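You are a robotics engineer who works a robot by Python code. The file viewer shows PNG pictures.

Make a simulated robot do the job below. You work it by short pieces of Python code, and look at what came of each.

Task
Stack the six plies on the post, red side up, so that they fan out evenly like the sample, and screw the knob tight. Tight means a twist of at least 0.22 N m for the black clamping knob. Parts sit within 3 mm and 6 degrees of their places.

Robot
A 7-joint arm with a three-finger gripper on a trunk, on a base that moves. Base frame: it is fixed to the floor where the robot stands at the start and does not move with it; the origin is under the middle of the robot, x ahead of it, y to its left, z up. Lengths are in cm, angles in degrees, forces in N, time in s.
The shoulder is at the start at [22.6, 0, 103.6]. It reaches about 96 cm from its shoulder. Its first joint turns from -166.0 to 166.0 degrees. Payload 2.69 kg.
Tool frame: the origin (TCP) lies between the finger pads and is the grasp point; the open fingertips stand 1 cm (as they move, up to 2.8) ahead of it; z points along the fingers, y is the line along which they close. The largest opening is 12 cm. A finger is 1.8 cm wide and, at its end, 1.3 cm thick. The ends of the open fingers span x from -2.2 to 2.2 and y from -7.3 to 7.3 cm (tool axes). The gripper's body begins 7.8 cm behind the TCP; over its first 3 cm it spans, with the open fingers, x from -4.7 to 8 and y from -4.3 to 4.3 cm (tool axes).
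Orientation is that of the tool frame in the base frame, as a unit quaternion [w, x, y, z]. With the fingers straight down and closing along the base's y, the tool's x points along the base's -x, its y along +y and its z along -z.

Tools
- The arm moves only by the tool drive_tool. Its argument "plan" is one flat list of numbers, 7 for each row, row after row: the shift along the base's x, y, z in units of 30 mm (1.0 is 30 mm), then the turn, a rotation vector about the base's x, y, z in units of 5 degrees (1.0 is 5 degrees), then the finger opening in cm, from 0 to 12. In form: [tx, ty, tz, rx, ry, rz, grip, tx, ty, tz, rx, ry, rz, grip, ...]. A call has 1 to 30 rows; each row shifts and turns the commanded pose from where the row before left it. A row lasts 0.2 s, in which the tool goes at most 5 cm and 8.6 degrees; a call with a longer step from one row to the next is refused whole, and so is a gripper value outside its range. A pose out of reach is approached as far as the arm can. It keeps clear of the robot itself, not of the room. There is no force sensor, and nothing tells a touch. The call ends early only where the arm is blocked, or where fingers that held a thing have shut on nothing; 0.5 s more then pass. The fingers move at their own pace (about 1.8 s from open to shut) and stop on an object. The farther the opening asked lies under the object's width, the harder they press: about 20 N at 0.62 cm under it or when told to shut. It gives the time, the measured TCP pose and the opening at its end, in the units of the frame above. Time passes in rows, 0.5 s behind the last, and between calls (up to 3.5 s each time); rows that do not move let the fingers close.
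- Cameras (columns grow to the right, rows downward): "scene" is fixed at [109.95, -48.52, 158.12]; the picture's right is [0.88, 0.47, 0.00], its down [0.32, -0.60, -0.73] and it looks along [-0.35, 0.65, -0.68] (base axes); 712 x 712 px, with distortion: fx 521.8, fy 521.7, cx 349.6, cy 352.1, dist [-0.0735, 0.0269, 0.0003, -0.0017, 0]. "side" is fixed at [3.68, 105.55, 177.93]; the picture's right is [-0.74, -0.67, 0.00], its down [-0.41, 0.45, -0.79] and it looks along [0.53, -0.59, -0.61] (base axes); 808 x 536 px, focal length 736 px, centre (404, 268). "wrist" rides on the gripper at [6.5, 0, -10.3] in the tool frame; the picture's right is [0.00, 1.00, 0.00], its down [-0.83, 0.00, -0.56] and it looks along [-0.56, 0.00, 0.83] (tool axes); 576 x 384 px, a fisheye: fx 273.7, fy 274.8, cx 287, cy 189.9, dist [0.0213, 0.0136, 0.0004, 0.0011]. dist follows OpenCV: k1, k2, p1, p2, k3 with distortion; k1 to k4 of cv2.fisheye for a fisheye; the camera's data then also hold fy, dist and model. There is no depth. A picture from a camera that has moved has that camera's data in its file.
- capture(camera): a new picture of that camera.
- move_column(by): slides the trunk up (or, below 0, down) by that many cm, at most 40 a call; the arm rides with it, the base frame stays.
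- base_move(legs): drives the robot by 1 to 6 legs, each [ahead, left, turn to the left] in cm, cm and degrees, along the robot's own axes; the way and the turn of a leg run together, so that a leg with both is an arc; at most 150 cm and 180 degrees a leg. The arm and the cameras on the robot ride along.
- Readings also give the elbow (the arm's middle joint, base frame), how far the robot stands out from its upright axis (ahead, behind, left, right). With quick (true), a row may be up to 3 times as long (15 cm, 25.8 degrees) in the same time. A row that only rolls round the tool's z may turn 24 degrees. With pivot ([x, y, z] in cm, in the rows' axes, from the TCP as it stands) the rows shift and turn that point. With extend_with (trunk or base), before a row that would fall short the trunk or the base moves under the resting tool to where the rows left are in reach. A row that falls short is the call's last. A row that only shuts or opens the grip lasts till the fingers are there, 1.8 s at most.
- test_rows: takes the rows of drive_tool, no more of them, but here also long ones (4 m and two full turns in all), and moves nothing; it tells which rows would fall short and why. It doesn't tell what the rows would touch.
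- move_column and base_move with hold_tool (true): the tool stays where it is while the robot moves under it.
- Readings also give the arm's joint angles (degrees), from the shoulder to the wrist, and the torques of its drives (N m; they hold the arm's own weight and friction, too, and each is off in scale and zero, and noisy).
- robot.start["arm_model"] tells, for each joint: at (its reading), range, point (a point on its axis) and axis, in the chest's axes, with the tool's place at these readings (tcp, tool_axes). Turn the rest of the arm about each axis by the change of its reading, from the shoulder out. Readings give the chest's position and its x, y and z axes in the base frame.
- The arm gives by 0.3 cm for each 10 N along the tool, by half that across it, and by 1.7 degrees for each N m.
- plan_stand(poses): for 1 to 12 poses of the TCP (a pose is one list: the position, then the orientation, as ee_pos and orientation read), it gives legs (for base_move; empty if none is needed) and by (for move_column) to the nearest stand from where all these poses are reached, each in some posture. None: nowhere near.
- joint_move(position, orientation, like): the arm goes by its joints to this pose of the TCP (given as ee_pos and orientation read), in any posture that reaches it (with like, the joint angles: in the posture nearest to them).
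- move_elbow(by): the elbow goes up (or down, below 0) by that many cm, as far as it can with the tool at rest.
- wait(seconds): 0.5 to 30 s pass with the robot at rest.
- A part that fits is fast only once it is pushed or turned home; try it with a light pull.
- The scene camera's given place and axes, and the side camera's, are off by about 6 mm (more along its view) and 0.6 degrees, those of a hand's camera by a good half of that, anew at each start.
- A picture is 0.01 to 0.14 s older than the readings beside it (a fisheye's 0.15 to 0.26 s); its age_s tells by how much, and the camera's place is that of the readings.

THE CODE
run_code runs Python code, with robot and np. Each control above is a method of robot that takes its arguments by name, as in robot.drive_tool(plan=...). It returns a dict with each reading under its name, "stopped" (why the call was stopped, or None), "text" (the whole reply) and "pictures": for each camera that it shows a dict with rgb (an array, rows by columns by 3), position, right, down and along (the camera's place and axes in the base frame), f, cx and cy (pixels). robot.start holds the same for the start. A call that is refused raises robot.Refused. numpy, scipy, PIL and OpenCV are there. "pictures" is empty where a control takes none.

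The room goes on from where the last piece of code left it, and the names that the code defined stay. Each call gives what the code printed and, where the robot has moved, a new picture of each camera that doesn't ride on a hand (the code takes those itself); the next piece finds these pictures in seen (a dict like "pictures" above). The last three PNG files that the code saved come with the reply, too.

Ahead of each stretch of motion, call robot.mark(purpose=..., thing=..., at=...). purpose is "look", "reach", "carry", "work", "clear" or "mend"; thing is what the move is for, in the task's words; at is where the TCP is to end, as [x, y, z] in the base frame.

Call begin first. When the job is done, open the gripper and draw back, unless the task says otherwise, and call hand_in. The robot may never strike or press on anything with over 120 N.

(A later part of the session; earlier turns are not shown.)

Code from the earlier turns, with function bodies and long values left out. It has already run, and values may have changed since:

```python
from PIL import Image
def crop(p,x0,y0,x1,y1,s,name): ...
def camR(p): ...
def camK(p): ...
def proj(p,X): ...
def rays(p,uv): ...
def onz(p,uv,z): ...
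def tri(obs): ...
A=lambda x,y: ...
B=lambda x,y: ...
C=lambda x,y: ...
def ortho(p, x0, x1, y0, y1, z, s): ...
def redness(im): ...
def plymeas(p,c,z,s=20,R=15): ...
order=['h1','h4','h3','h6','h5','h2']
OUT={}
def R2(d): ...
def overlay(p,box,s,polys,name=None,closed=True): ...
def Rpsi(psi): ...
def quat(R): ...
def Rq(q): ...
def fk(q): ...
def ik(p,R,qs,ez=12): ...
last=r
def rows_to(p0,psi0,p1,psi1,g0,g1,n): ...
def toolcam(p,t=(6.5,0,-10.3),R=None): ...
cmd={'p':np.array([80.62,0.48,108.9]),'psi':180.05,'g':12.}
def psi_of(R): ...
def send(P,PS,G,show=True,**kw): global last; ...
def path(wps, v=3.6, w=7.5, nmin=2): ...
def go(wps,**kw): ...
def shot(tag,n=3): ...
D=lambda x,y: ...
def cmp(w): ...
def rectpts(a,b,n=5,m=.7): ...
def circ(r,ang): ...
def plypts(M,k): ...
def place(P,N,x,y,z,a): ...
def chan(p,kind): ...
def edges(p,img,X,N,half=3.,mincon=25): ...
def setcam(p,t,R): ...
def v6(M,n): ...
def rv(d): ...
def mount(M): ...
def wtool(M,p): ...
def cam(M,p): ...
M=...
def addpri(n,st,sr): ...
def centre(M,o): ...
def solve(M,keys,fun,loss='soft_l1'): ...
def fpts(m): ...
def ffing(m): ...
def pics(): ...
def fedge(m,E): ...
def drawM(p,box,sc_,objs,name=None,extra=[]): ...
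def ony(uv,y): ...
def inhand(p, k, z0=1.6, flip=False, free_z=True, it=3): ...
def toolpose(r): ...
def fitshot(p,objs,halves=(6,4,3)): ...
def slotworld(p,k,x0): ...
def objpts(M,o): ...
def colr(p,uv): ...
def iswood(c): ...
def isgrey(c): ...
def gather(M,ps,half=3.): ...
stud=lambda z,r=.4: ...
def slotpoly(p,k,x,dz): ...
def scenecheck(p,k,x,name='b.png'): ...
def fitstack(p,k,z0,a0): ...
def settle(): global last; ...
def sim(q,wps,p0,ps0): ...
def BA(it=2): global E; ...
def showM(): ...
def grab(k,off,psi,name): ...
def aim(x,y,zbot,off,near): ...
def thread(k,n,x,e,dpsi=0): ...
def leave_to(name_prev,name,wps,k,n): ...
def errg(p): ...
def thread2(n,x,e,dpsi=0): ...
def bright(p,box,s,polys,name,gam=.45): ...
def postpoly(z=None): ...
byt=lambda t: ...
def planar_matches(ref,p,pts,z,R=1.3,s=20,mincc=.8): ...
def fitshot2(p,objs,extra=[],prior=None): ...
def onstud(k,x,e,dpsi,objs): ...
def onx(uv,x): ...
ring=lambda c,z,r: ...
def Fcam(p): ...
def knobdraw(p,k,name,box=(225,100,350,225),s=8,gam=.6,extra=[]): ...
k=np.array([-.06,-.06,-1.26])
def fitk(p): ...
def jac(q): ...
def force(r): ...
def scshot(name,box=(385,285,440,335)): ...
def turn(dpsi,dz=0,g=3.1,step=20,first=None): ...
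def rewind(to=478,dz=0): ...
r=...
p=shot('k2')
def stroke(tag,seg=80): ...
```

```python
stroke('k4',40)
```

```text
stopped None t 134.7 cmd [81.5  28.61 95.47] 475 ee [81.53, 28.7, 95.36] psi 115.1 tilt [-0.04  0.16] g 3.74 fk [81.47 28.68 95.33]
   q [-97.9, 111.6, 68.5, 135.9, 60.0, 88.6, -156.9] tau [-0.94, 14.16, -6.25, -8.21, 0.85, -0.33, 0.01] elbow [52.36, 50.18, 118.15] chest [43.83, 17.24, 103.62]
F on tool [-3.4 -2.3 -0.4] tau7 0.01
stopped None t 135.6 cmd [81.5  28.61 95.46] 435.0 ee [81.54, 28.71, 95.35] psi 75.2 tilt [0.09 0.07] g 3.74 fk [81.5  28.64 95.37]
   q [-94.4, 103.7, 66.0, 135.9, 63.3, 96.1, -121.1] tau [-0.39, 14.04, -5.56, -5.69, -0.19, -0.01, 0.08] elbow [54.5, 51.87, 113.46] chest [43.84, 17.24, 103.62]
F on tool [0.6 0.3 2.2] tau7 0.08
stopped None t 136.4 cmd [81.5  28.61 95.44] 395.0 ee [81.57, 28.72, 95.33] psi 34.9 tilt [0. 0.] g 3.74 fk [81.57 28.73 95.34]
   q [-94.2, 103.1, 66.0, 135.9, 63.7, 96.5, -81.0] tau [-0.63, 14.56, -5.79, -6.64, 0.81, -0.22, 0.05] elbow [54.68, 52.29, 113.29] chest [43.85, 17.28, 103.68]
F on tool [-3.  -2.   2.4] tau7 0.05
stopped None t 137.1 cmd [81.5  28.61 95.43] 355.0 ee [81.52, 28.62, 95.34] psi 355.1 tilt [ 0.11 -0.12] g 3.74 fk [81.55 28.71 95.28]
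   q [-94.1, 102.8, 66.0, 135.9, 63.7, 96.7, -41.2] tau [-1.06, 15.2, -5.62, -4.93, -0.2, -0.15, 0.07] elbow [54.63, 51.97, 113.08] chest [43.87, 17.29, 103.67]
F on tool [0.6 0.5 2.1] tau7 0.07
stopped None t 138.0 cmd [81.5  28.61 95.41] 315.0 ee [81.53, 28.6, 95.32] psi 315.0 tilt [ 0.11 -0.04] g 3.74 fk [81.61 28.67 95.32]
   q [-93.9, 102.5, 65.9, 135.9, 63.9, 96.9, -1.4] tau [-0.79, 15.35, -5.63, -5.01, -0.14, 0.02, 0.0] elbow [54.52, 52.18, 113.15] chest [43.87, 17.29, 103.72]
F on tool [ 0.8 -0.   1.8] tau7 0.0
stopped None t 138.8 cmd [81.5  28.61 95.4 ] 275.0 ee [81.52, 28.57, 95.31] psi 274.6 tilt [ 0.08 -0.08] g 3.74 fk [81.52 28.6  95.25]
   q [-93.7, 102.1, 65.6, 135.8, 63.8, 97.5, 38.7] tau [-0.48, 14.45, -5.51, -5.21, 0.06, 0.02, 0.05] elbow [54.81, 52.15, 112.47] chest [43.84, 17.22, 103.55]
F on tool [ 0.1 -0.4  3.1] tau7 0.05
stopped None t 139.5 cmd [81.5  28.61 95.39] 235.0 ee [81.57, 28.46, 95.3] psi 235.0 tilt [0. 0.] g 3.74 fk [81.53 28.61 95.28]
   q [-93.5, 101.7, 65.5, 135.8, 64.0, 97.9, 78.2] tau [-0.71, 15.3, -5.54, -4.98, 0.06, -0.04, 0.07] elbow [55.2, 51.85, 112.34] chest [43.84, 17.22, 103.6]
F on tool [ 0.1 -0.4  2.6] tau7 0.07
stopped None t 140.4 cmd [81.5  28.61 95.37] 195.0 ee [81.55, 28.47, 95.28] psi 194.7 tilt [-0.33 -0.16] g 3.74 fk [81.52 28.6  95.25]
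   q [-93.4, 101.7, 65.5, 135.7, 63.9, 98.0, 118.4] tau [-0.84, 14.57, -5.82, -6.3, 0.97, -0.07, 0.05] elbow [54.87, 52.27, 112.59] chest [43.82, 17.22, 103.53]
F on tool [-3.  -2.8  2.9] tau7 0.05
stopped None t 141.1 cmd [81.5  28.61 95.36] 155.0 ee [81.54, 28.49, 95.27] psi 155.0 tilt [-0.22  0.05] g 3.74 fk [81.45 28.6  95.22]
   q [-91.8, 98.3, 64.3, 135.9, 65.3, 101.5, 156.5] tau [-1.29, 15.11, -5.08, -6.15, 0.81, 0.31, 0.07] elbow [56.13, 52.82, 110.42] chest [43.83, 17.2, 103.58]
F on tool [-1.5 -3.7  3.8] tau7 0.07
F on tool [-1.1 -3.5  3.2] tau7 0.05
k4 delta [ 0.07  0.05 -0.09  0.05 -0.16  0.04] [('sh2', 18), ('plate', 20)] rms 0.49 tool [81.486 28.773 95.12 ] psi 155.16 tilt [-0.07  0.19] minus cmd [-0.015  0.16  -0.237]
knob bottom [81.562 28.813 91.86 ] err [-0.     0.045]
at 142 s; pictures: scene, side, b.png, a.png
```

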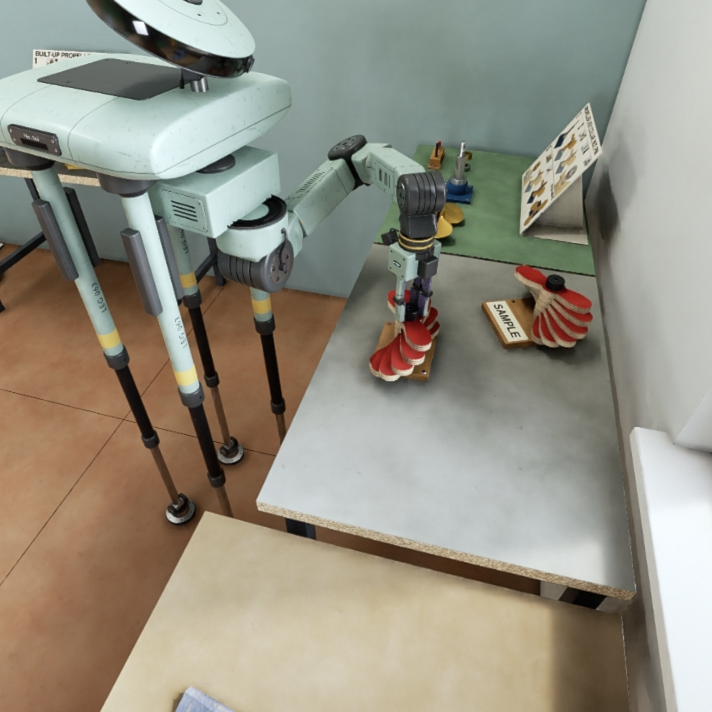

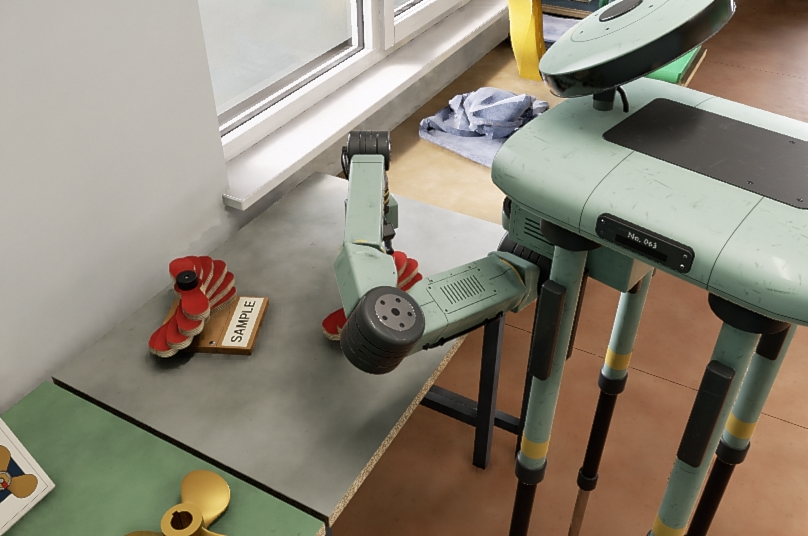

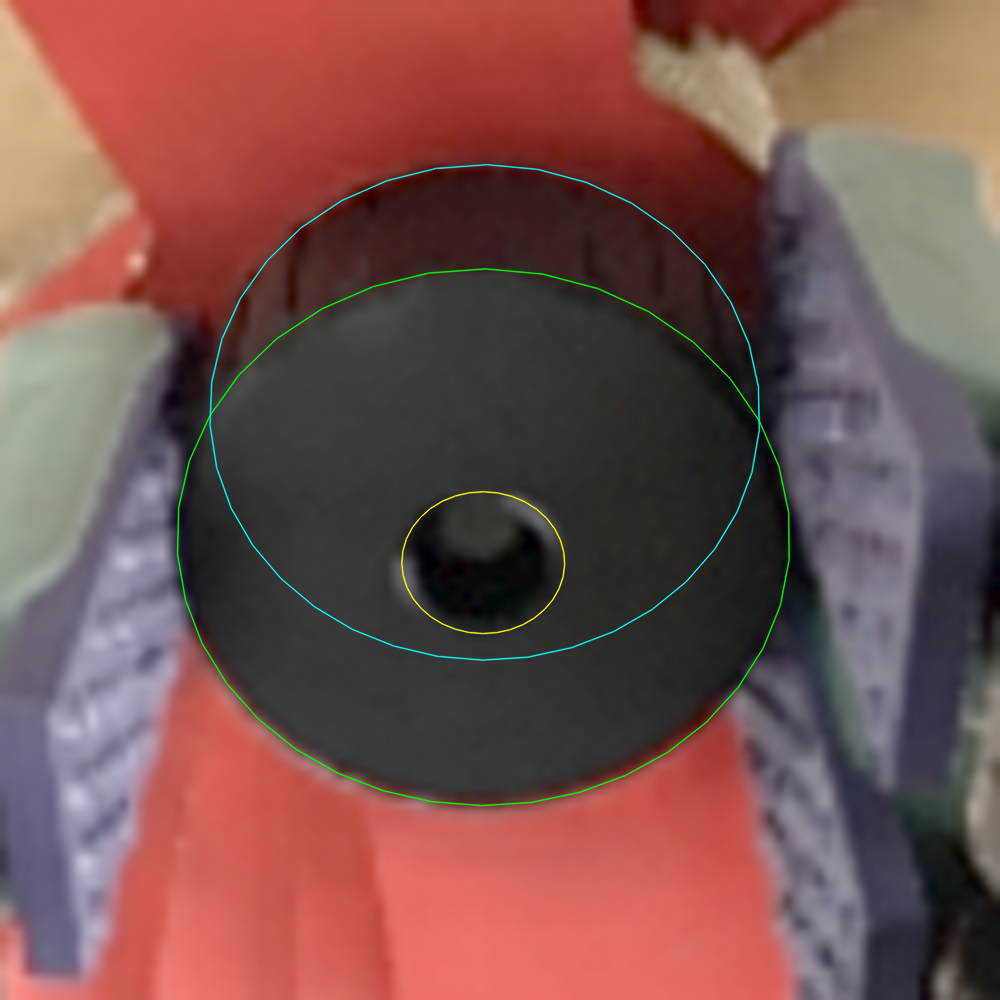

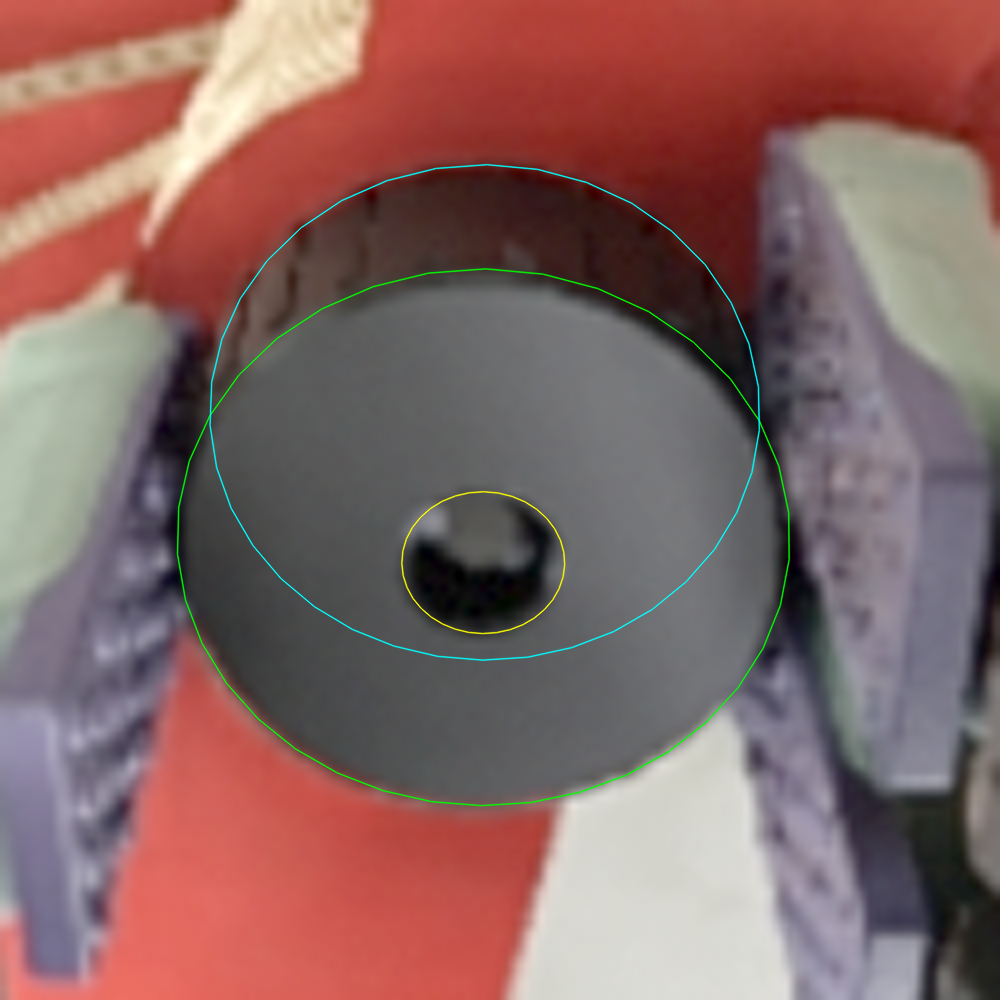

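```python
stroke('k5',40)
```

```text
stopped None t 146.2 cmd [81.5  28.61 95.49] 475 ee [81.56, 28.46, 95.29] psi 115.3 tilt [-0.04  0.16] g 3.74 fk [81.49 28.56 95.26]
   q [-97.7, 111.6, 68.5, 136.0, 60.1, 88.6, -157.4] tau [-0.76, 13.26, -5.93, -7.63, 0.27, -0.11, 0.06] elbow [52.82, 50.13, 117.75] chest [43.84, 17.22, 103.58]
F on tool [-1.2 -1.   0.2] tau7 0.06
stopped None t 147.1 cmd [81.5  28.61 95.47] 435.0 ee [81.54, 28.48, 95.28] psi 75.1 tilt [0.04 0.32] g 3.74 fk [81.51 28.59 95.26]
   q [-94.3, 103.4, 66.0, 136.0, 63.5, 96.2, -121.4] tau [-1.1, 14.64, -6.08, -6.2, -0.27, -0.12, 0.04] elbow [54.63, 51.87, 113.44] chest [43.84, 17.22, 103.59]
F on tool [ 0.7  0.5 -0.4] tau7 0.04
stopped None t 147.9 cmd [81.5  28.61 95.46] 395.0 ee [81.53, 28.5, 95.27] psi 35.2 tilt [ 0.25 -0.04] g 3.74 fk [81.49 28.62 95.32]
   q [-94.1, 102.6, 65.8, 136.1, 63.8, 96.8, -81.5] tau [-0.32, 14.69, -6.29, -5.85, -0.07, -0.07, 0.05] elbow [54.6, 52.09, 112.89] chest [43.86, 17.26, 103.72]
F on tool [ 0.2  0.1 -0.1] tau7 0.05
stopped None t 148.7 cmd [81.5  28.61 95.45] 355.0 ee [81.65, 28.61, 95.24] psi 355.0 tilt [ 0.23 -0.01] g 3.74 fk [81.53 28.67 95.32]
   q [-94.1, 102.6, 65.8, 136.0, 63.8, 96.8, -41.3] tau [-0.08, 15.28, -6.38, -5.5, -0.34, -0.66, 0.05] elbow [54.6, 52.09, 112.89] chest [43.86, 17.27, 103.69]
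F on tool [-0.6  2.5 -0.3] tau7 0.05
stopped None t 149.5 cmd [81.5  28.61 95.43] 315.0 ee [81.67, 28.62, 95.23] psi 315.3 tilt [ 0.11 -0.04] g 3.74 fk [81.52 28.66 95.3 ]
   q [-93.8, 102.1, 65.8, 136.0, 64.0, 97.3, -2.0] tau [0.86, 14.22, -6.28, -5.69, -0.28, -0.55, 0.19] elbow [55.21, 52.4, 112.58] chest [43.86, 17.28, 103.75]
F on tool [-0.7  2.4  0.6] tau7 0.19
F on tool [-0.8  2.5  0.5] tau7 0.17
k5 delta [ 0.15 -0.08 -0.11 -0.14 -0.03 -0.2 ] [('sh2', 24), ('plate', 4)] rms 1.30 tool [81.643 28.76  95.214] psi 315.37 tilt [-0.03 -0.17] minus cmd [ 0.141  0.148 -0.218]
knob bottom [81.556 28.75  91.954] err [-0.007 -0.018]
at 150 s; pictures: scene, side, b.png, a.png
```

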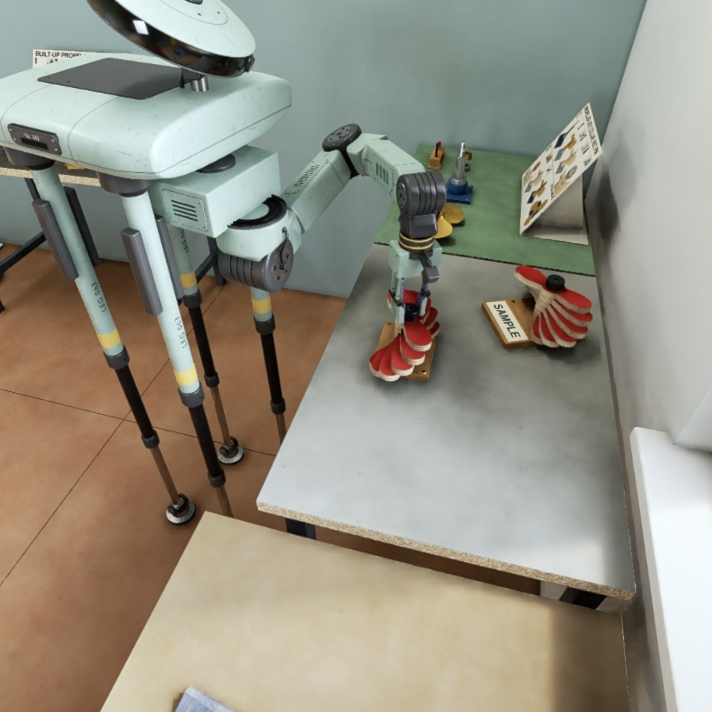

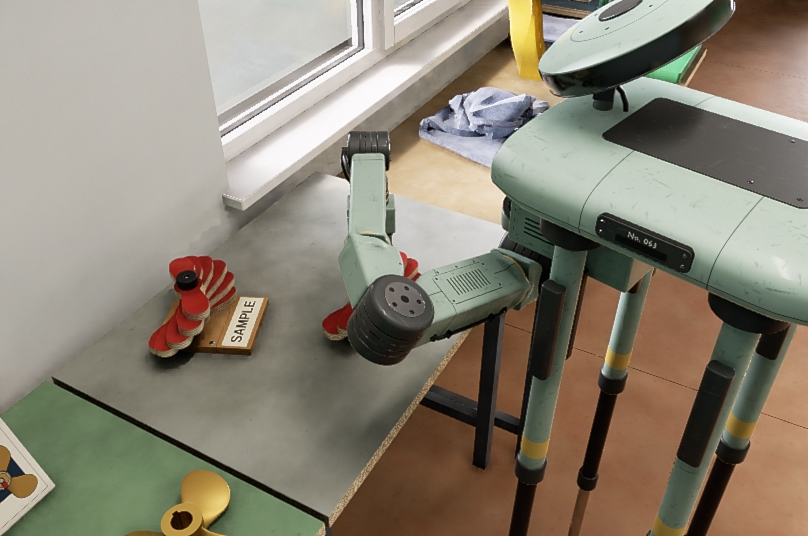

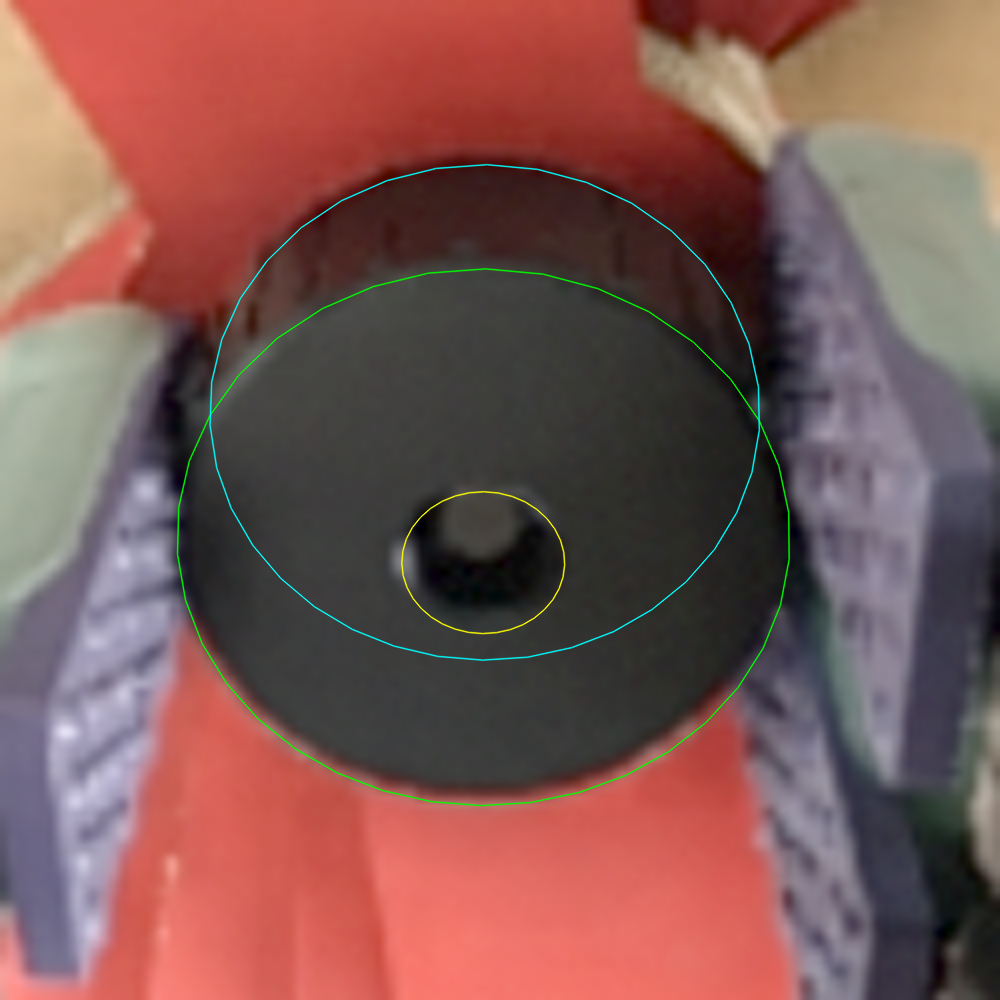

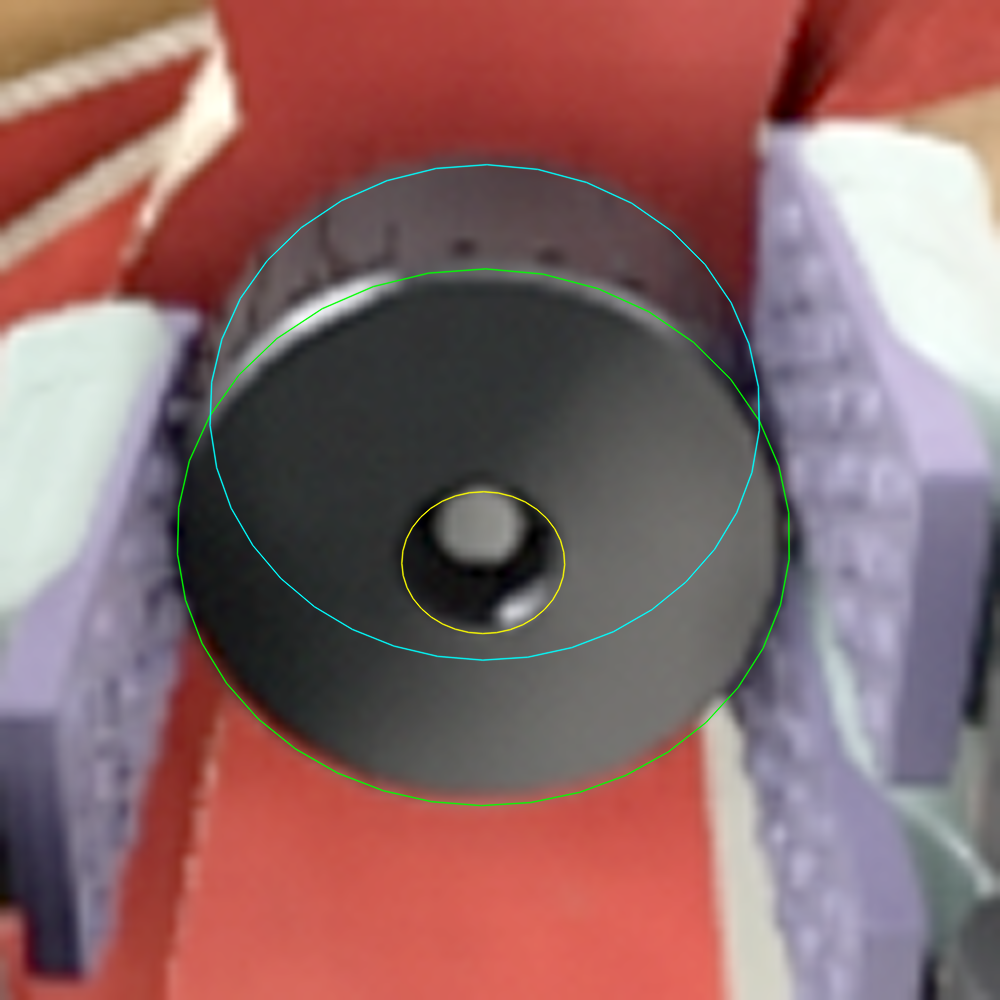

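```python
T=[.18]
for i in range(6):
    r=turn(-10); force(r); T.append(r['joint torques'][6])
    if T[-1]>=.42 or r['stopped'] or (i>=2 and T[-1]<T[-3]+.03): break
print(T); settle(); force(last); p=shot('k6'); knobdraw(p,k,'a.png');
```

```text
stopped None t 150.5 cmd [81.5  28.61 95.43] 305.0 ee [81.68, 28.62, 95.23] psi 305.3 tilt [-0.1   0.05] g 3.74 fk [81.54 28.7  95.31]
   q [-92.9, 100.3, 65.2, 135.9, 64.7, 99.2, 7.2] tau [0.81, 14.89, -6.38, -5.41, -0.54, -0.54, 0.16] elbow [55.35, 52.64, 111.56] chest [43.86, 17.28, 103.75]
F on tool [ 0.3  3.  -0.6] tau7 0.16
stopped None t 151.0 cmd [81.5  28.61 95.43] 295.0 ee [81.69, 28.62, 95.22] psi 295.7 tilt [-0.19  0.12] g 3.74 fk [81.56 28.67 95.31]
   q [-93.8, 102.5, 65.9, 135.9, 63.9, 97.1, 17.9] tau [0.92, 14.19, -6.43, -5.47, -0.2, -0.56, 0.29] elbow [54.69, 52.15, 112.77] chest [43.86, 17.28, 103.72]
F on tool [-0.9  2.3  0.8] tau7 0.29
stopped None t 151.6 cmd [81.5  28.61 95.43] 285.0 ee [81.7, 28.6, 95.22] psi 285.5 tilt [-0.09  0.07] g 3.74 fk [81.54 28.68 95.3 ]
   q [-92.9, 100.7, 65.3, 135.9, 64.6, 99.0, 27.0] tau [0.86, 14.62, -6.34, -5.49, -0.39, -0.51, 0.31] elbow [55.44, 52.52, 111.95] chest [43.86, 17.28, 103.72]
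F on tool [-0.1  2.6 -0.1] tau7 0.31
stopped None t 152.1 cmd [81.5  28.61 95.43] 275.0 ee [81.7, 28.57, 95.22] psi 276.0 tilt [-0.25  0.07] g 3.74 fk [81.51 28.6  95.19]
   q [-93.6, 102.3, 65.7, 135.8, 63.9, 97.5, 37.3] tau [-0.13, 15.12, -6.41, -5.47, 0.09, -0.01, 0.31] elbow [54.76, 52.13, 112.7] chest [43.8, 17.21, 103.51]
F on tool [-0.  -0.3 -0.1] tau7 0.31
[0.18, 0.16, 0.29, 0.31, 0.31]
F on tool [ 1.   0.1 -0.1] tau7 0.38
at 153 s; pictures: scene, side, a.png
```

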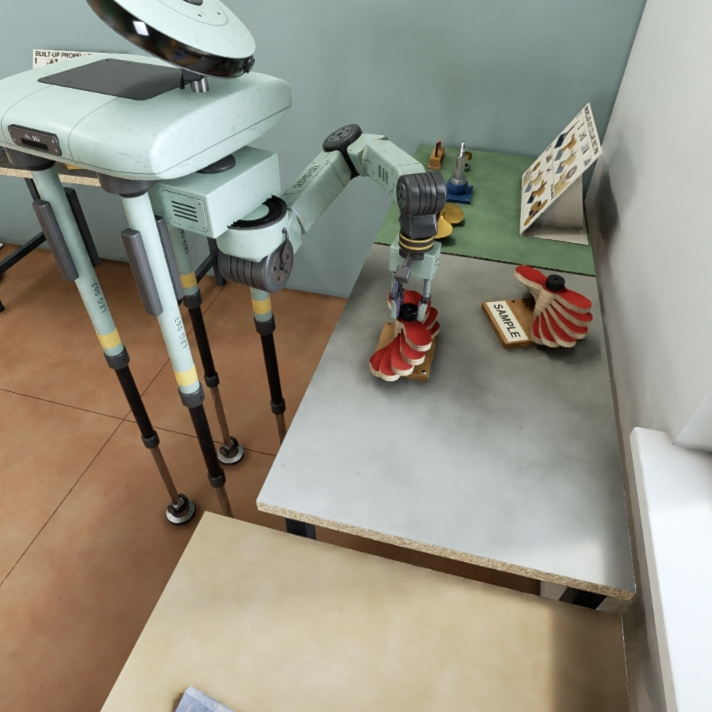

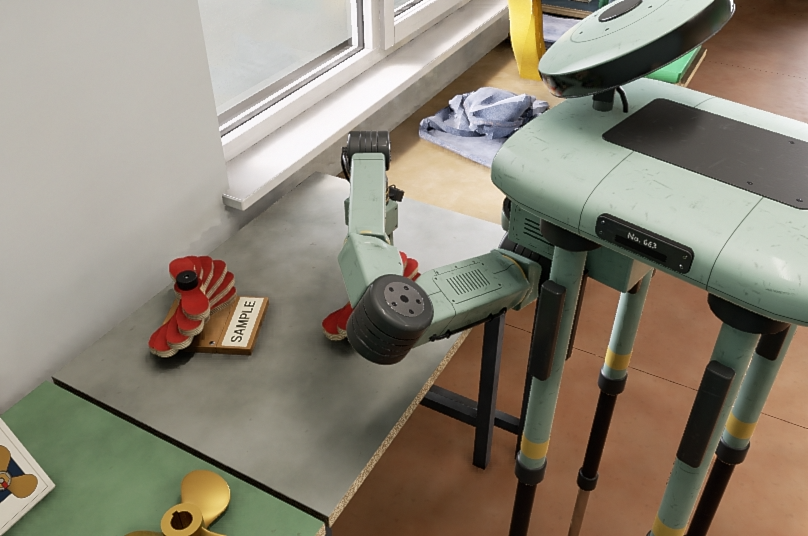

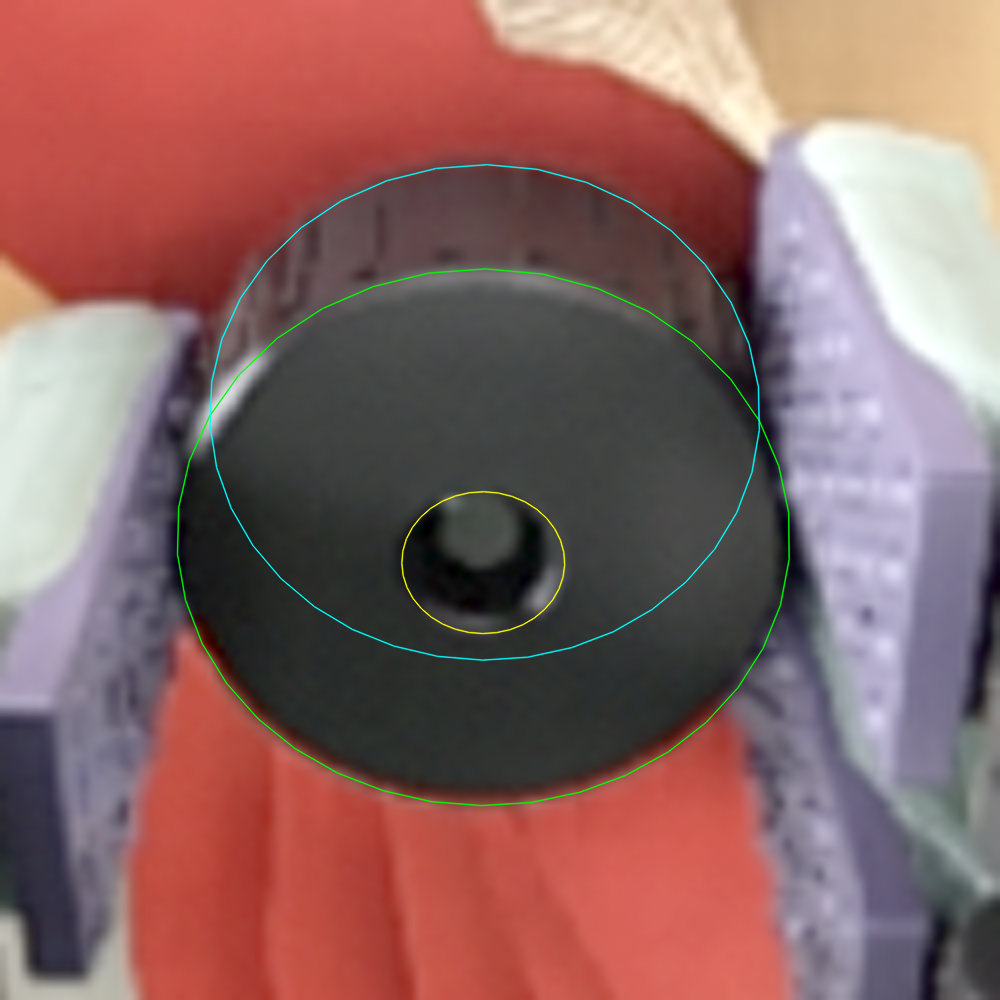

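```python
r=turn(-15,step=8); force(r); settle(); force(last); p=shot('k7'); knobdraw(p,k,'a.png'); print(last['joint angles'],psi_of(toolpose(last)[1]),cmd['psi'])
```

```text
stopped None t 153.4 cmd [81.5  28.61 95.43] 260.0 ee [81.57, 28.55, 95.21] psi 260.8 tilt [-0.07  0.09] g 3.74 fk [81.64 28.62 95.24]
   q [-94.0, 103.0, 66.1, 136.0, 63.7, 96.6, 52.8] tau [-0.04, 14.37, -6.07, -5.96, -0.05, 0.04, 0.34] elbow [54.68, 52.04, 112.93] chest [43.98, 17.27, 103.69]
F on tool [ 0.4 -0.1  0.5] tau7 0.34
F on tool [ 1.6  0.4 -1.2] tau7 0.25
[-93.9, 102.9, 66.1, 136.0, 63.7, 96.7, 53.0] 260.7135862924632 260.0
at 154 s; pictures: scene, side, a.png
```

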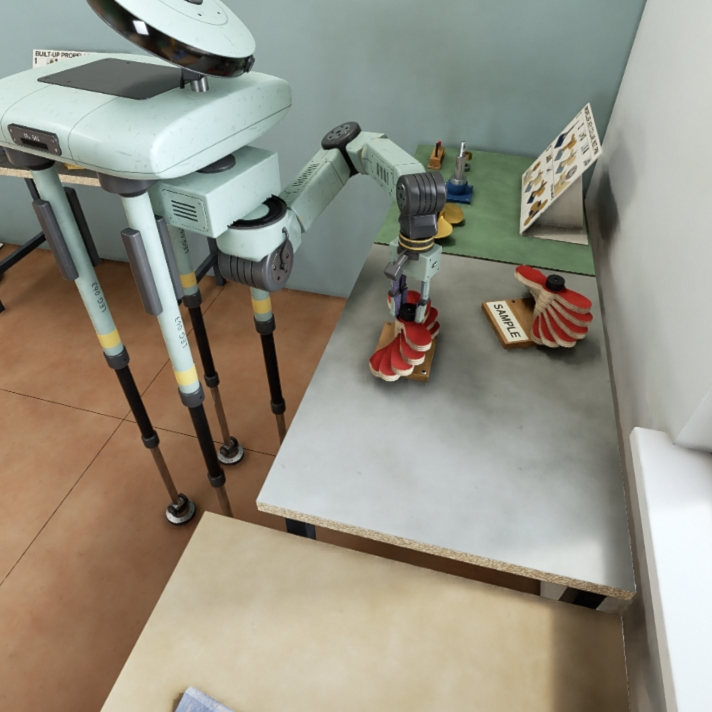

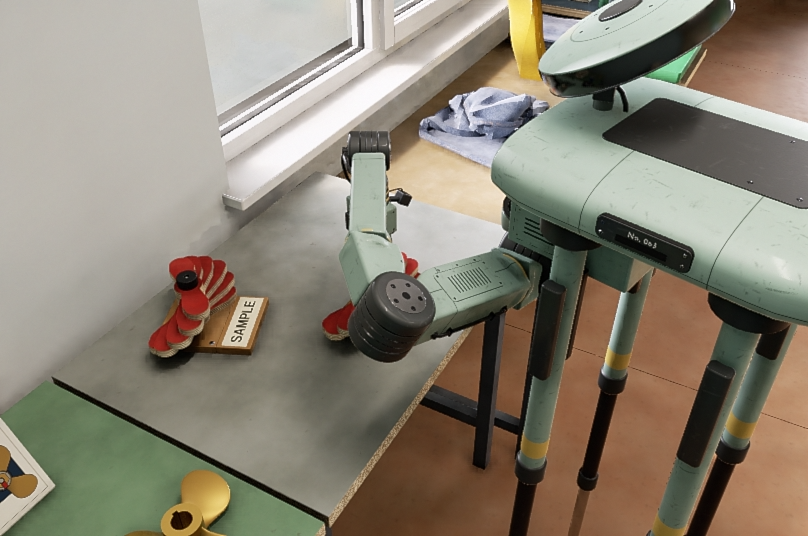

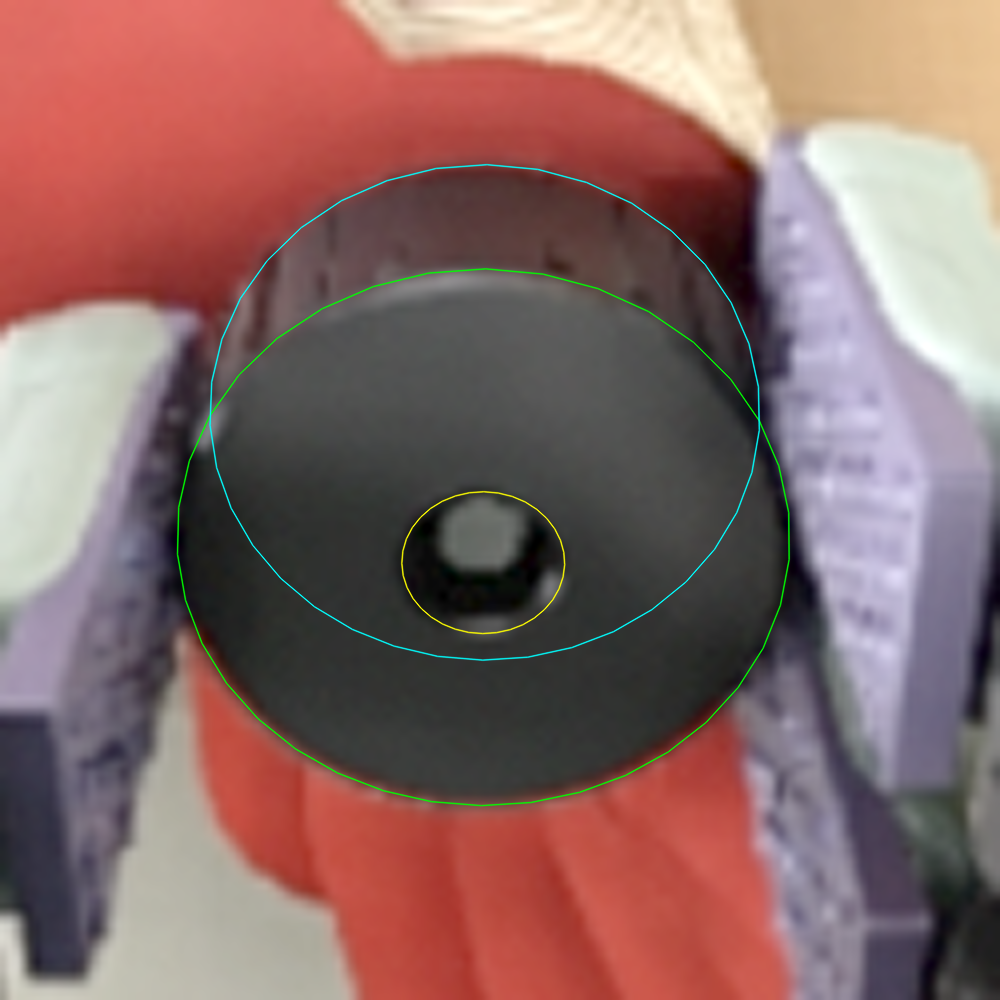

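```python
c0=cmd['p'].copy(); psi=cmd['psi']
robot.mark(purpose="clear",thing="knob",at=[83,14,107])
X=path([(c0+[0,0,4.5],psi,8),([83,14,107],psi,9)],v=3.); X[:,4]=np.maximum(X[:,4],7); X=np.vstack([np.r_[c0,psi,6.],X])
r=send(X[:,:3],X[:,3],X[:,4])
s1=robot.capture(camera='scene')['pictures']['scene']; s1['tag']='scene'; s2=robot.capture(camera='side')['pictures']['side']; s2['tag']='side'
polys=[np.c_[OUT[kk]*1.013@R2(73.1+12*i).T+[M['px'],M['py']],np.full(len(OUT[kk]),M['qz']+1.4*(i+1))] for i,kk in enumerate(order)]+[ring([M['px'],M['py']],93.85,1.85)]
a=overlay(cam(M,s1),(350,250,610,400),5,[]); b=overlay(cam(M,s2),(135,235,435,375),5,[])[:,:1300+200]
Image.fromarray(np.vstack([np.pad(a,((0,0),(0,200),(0,0))),b])).save('a.png')
Image.fromarray(np.hstack([overlay(cam(M,s1),(355,275,455,395),8,polys),overlay(cam(M,s2),(312,238,432,358),8,polys)])).save('b.png')
```

```text
stopped None t 157.1 cmd [ 83.  14. 107.] 260.0 ee [83.02, 13.86, 106.89] psi 260.0 tilt [0.18 0.15] g 8.83 fk [ 83.17  13.96 106.91]
   q [-68.8, 116.1, 53.8, 124.6, 47.7, 100.9, 31.1] tau [-1.29, 12.66, -5.26, -8.27, -0.04, -0.12, 0.03] elbow [67.8, 45.64, 121.35] chest [43.98, 17.26, 103.68]
at 157 s; pictures: scene, side, a.png, b.png
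```

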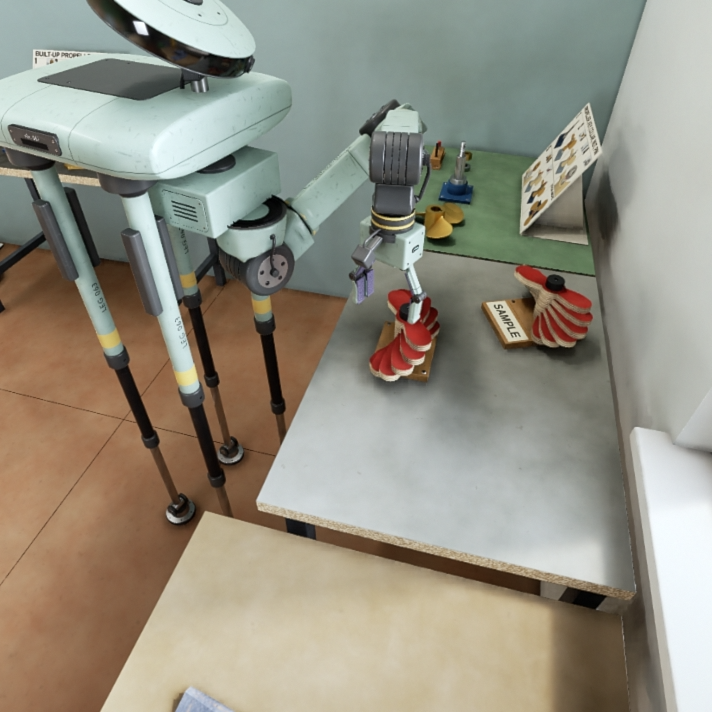

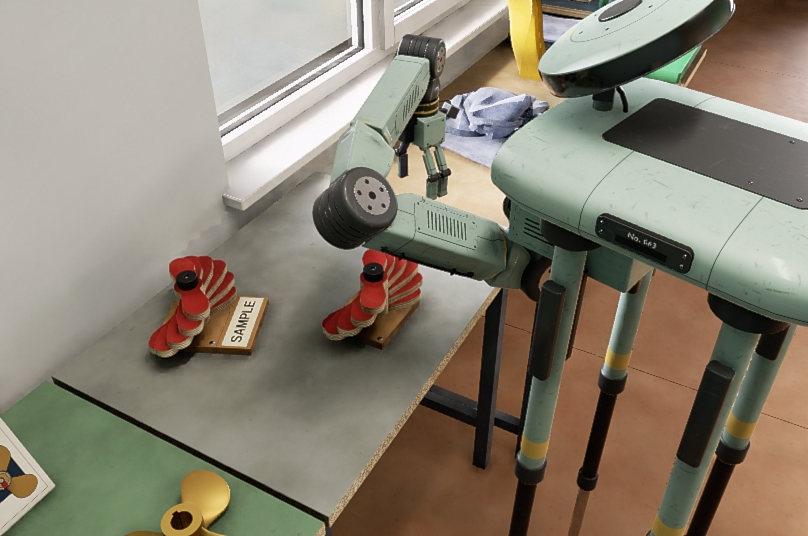

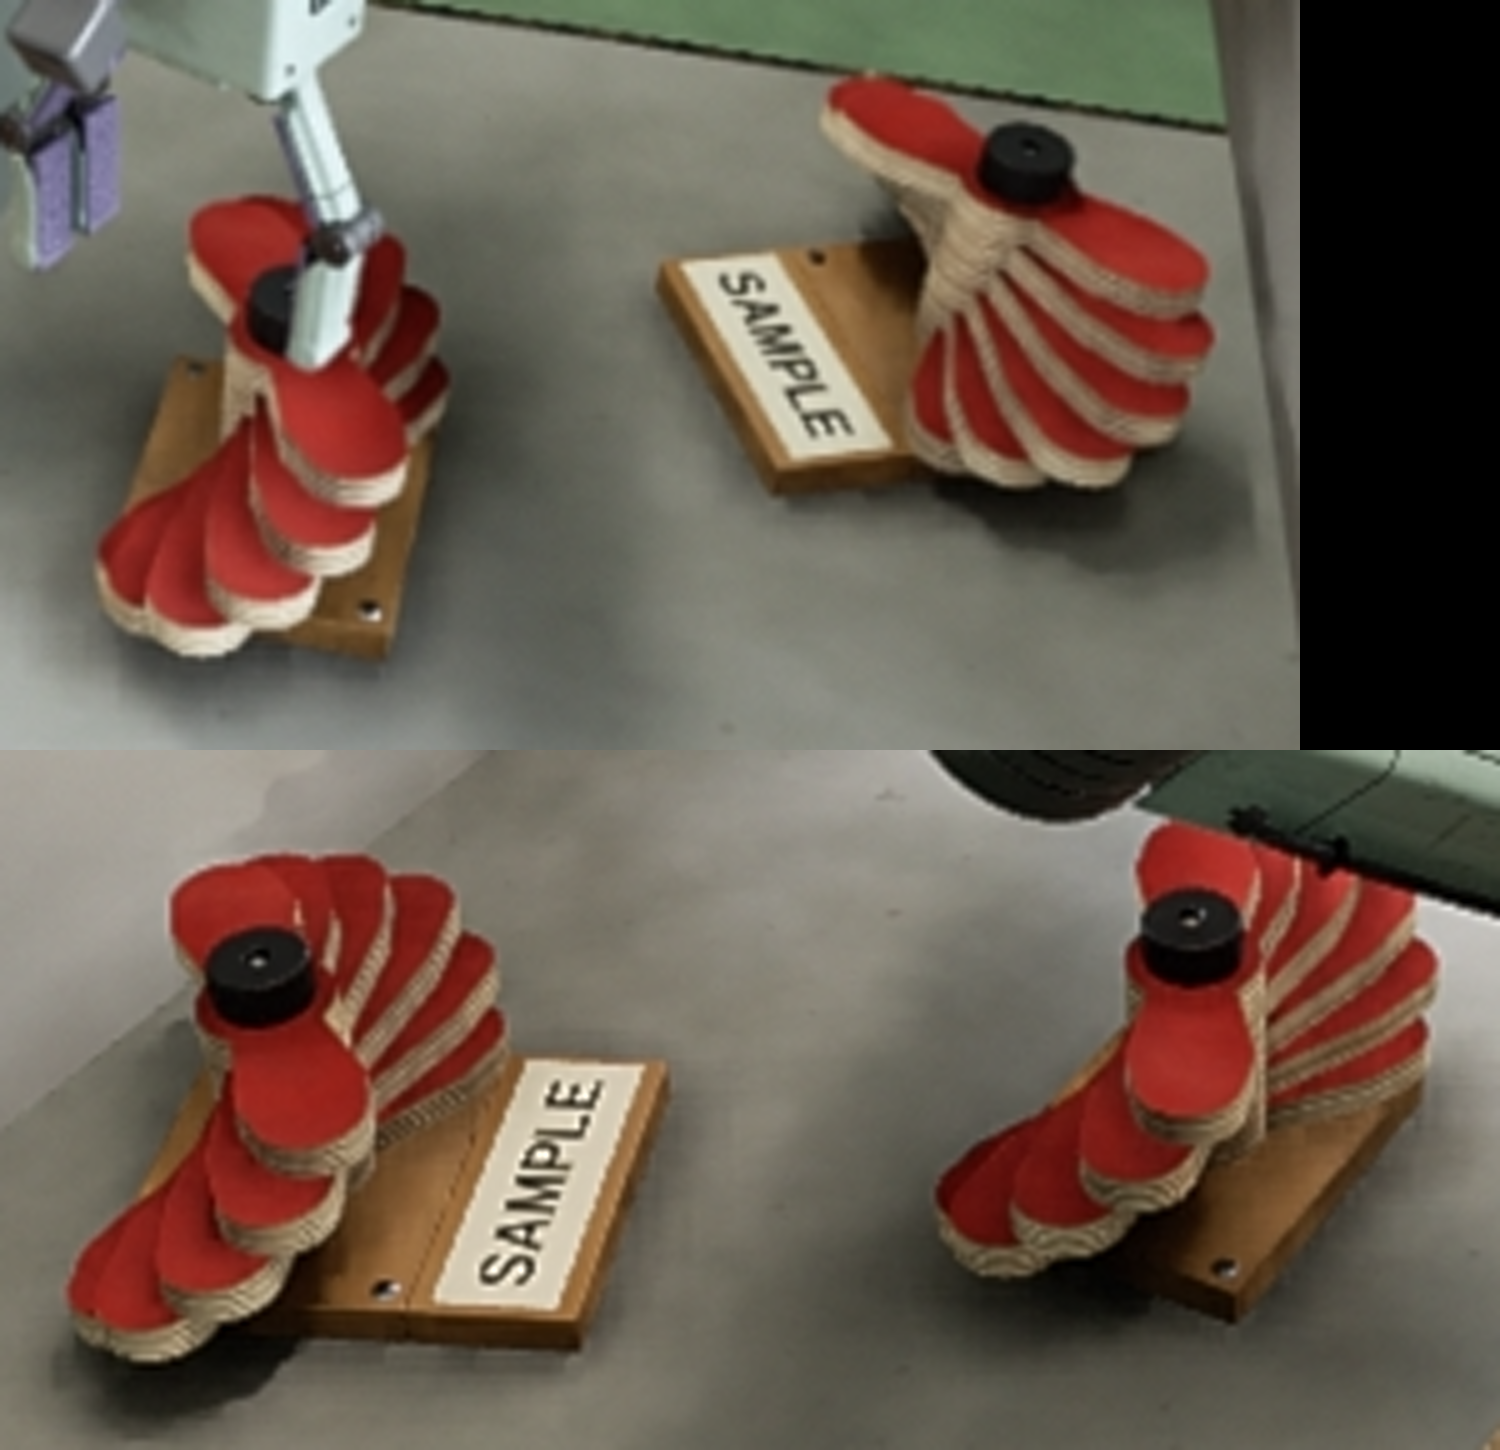

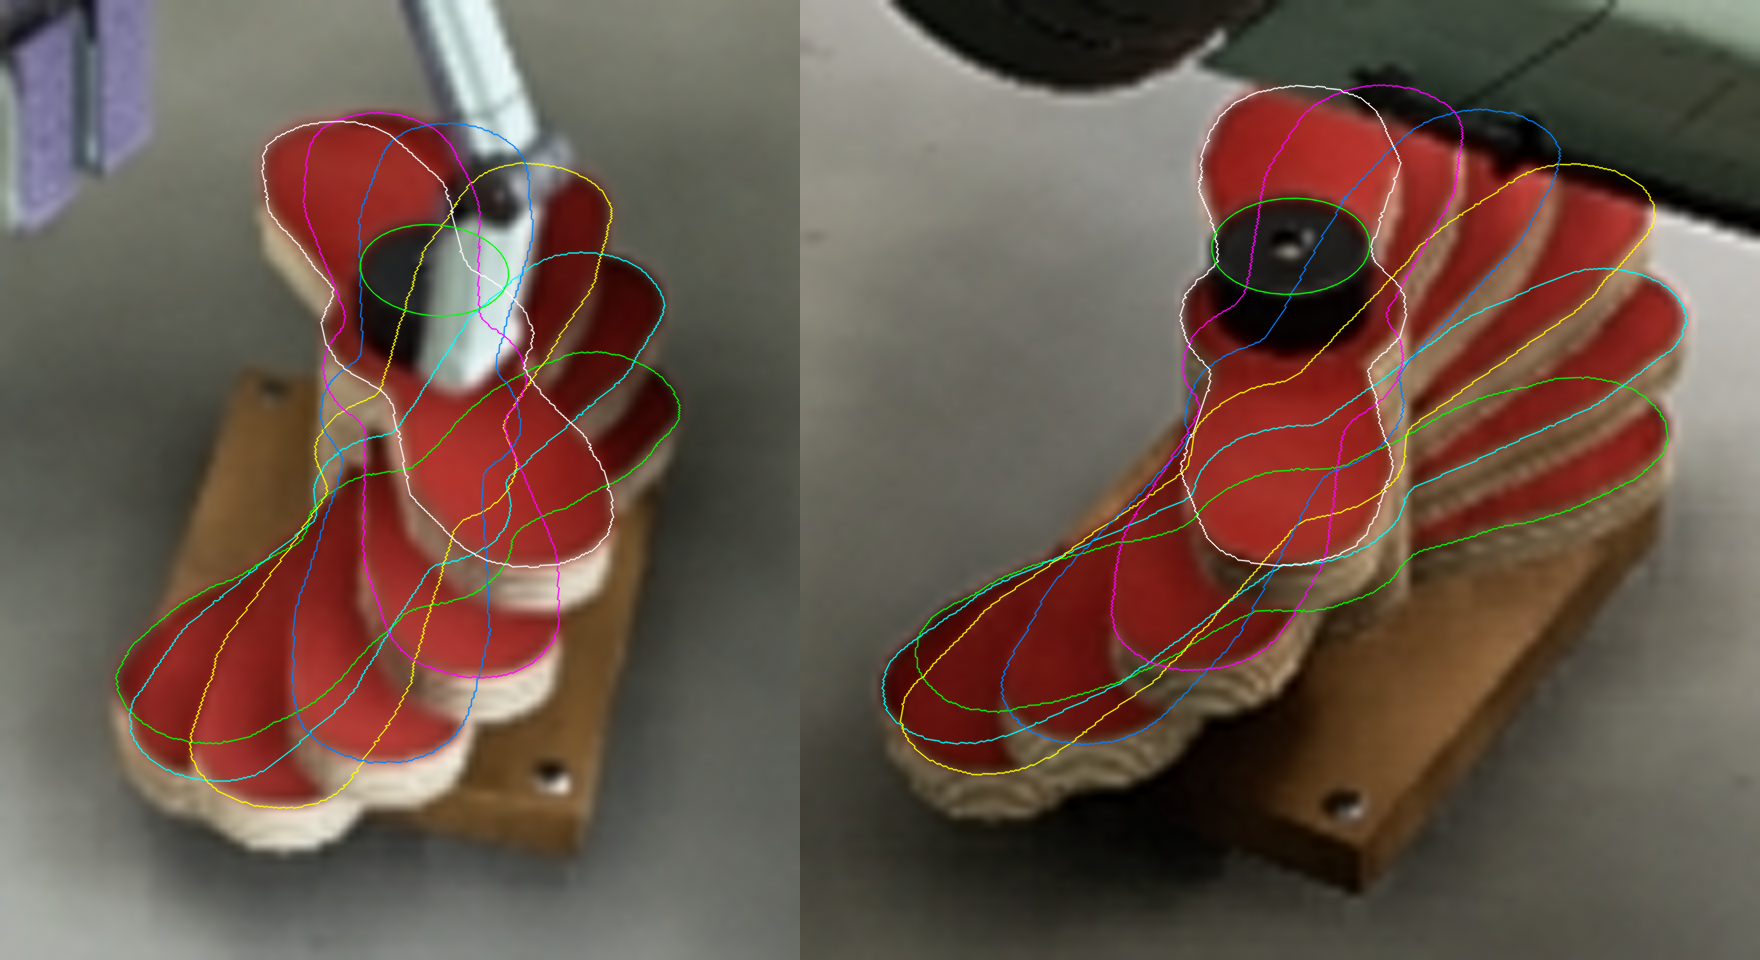

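Request:
hand_in()

```text
Handed in.
```

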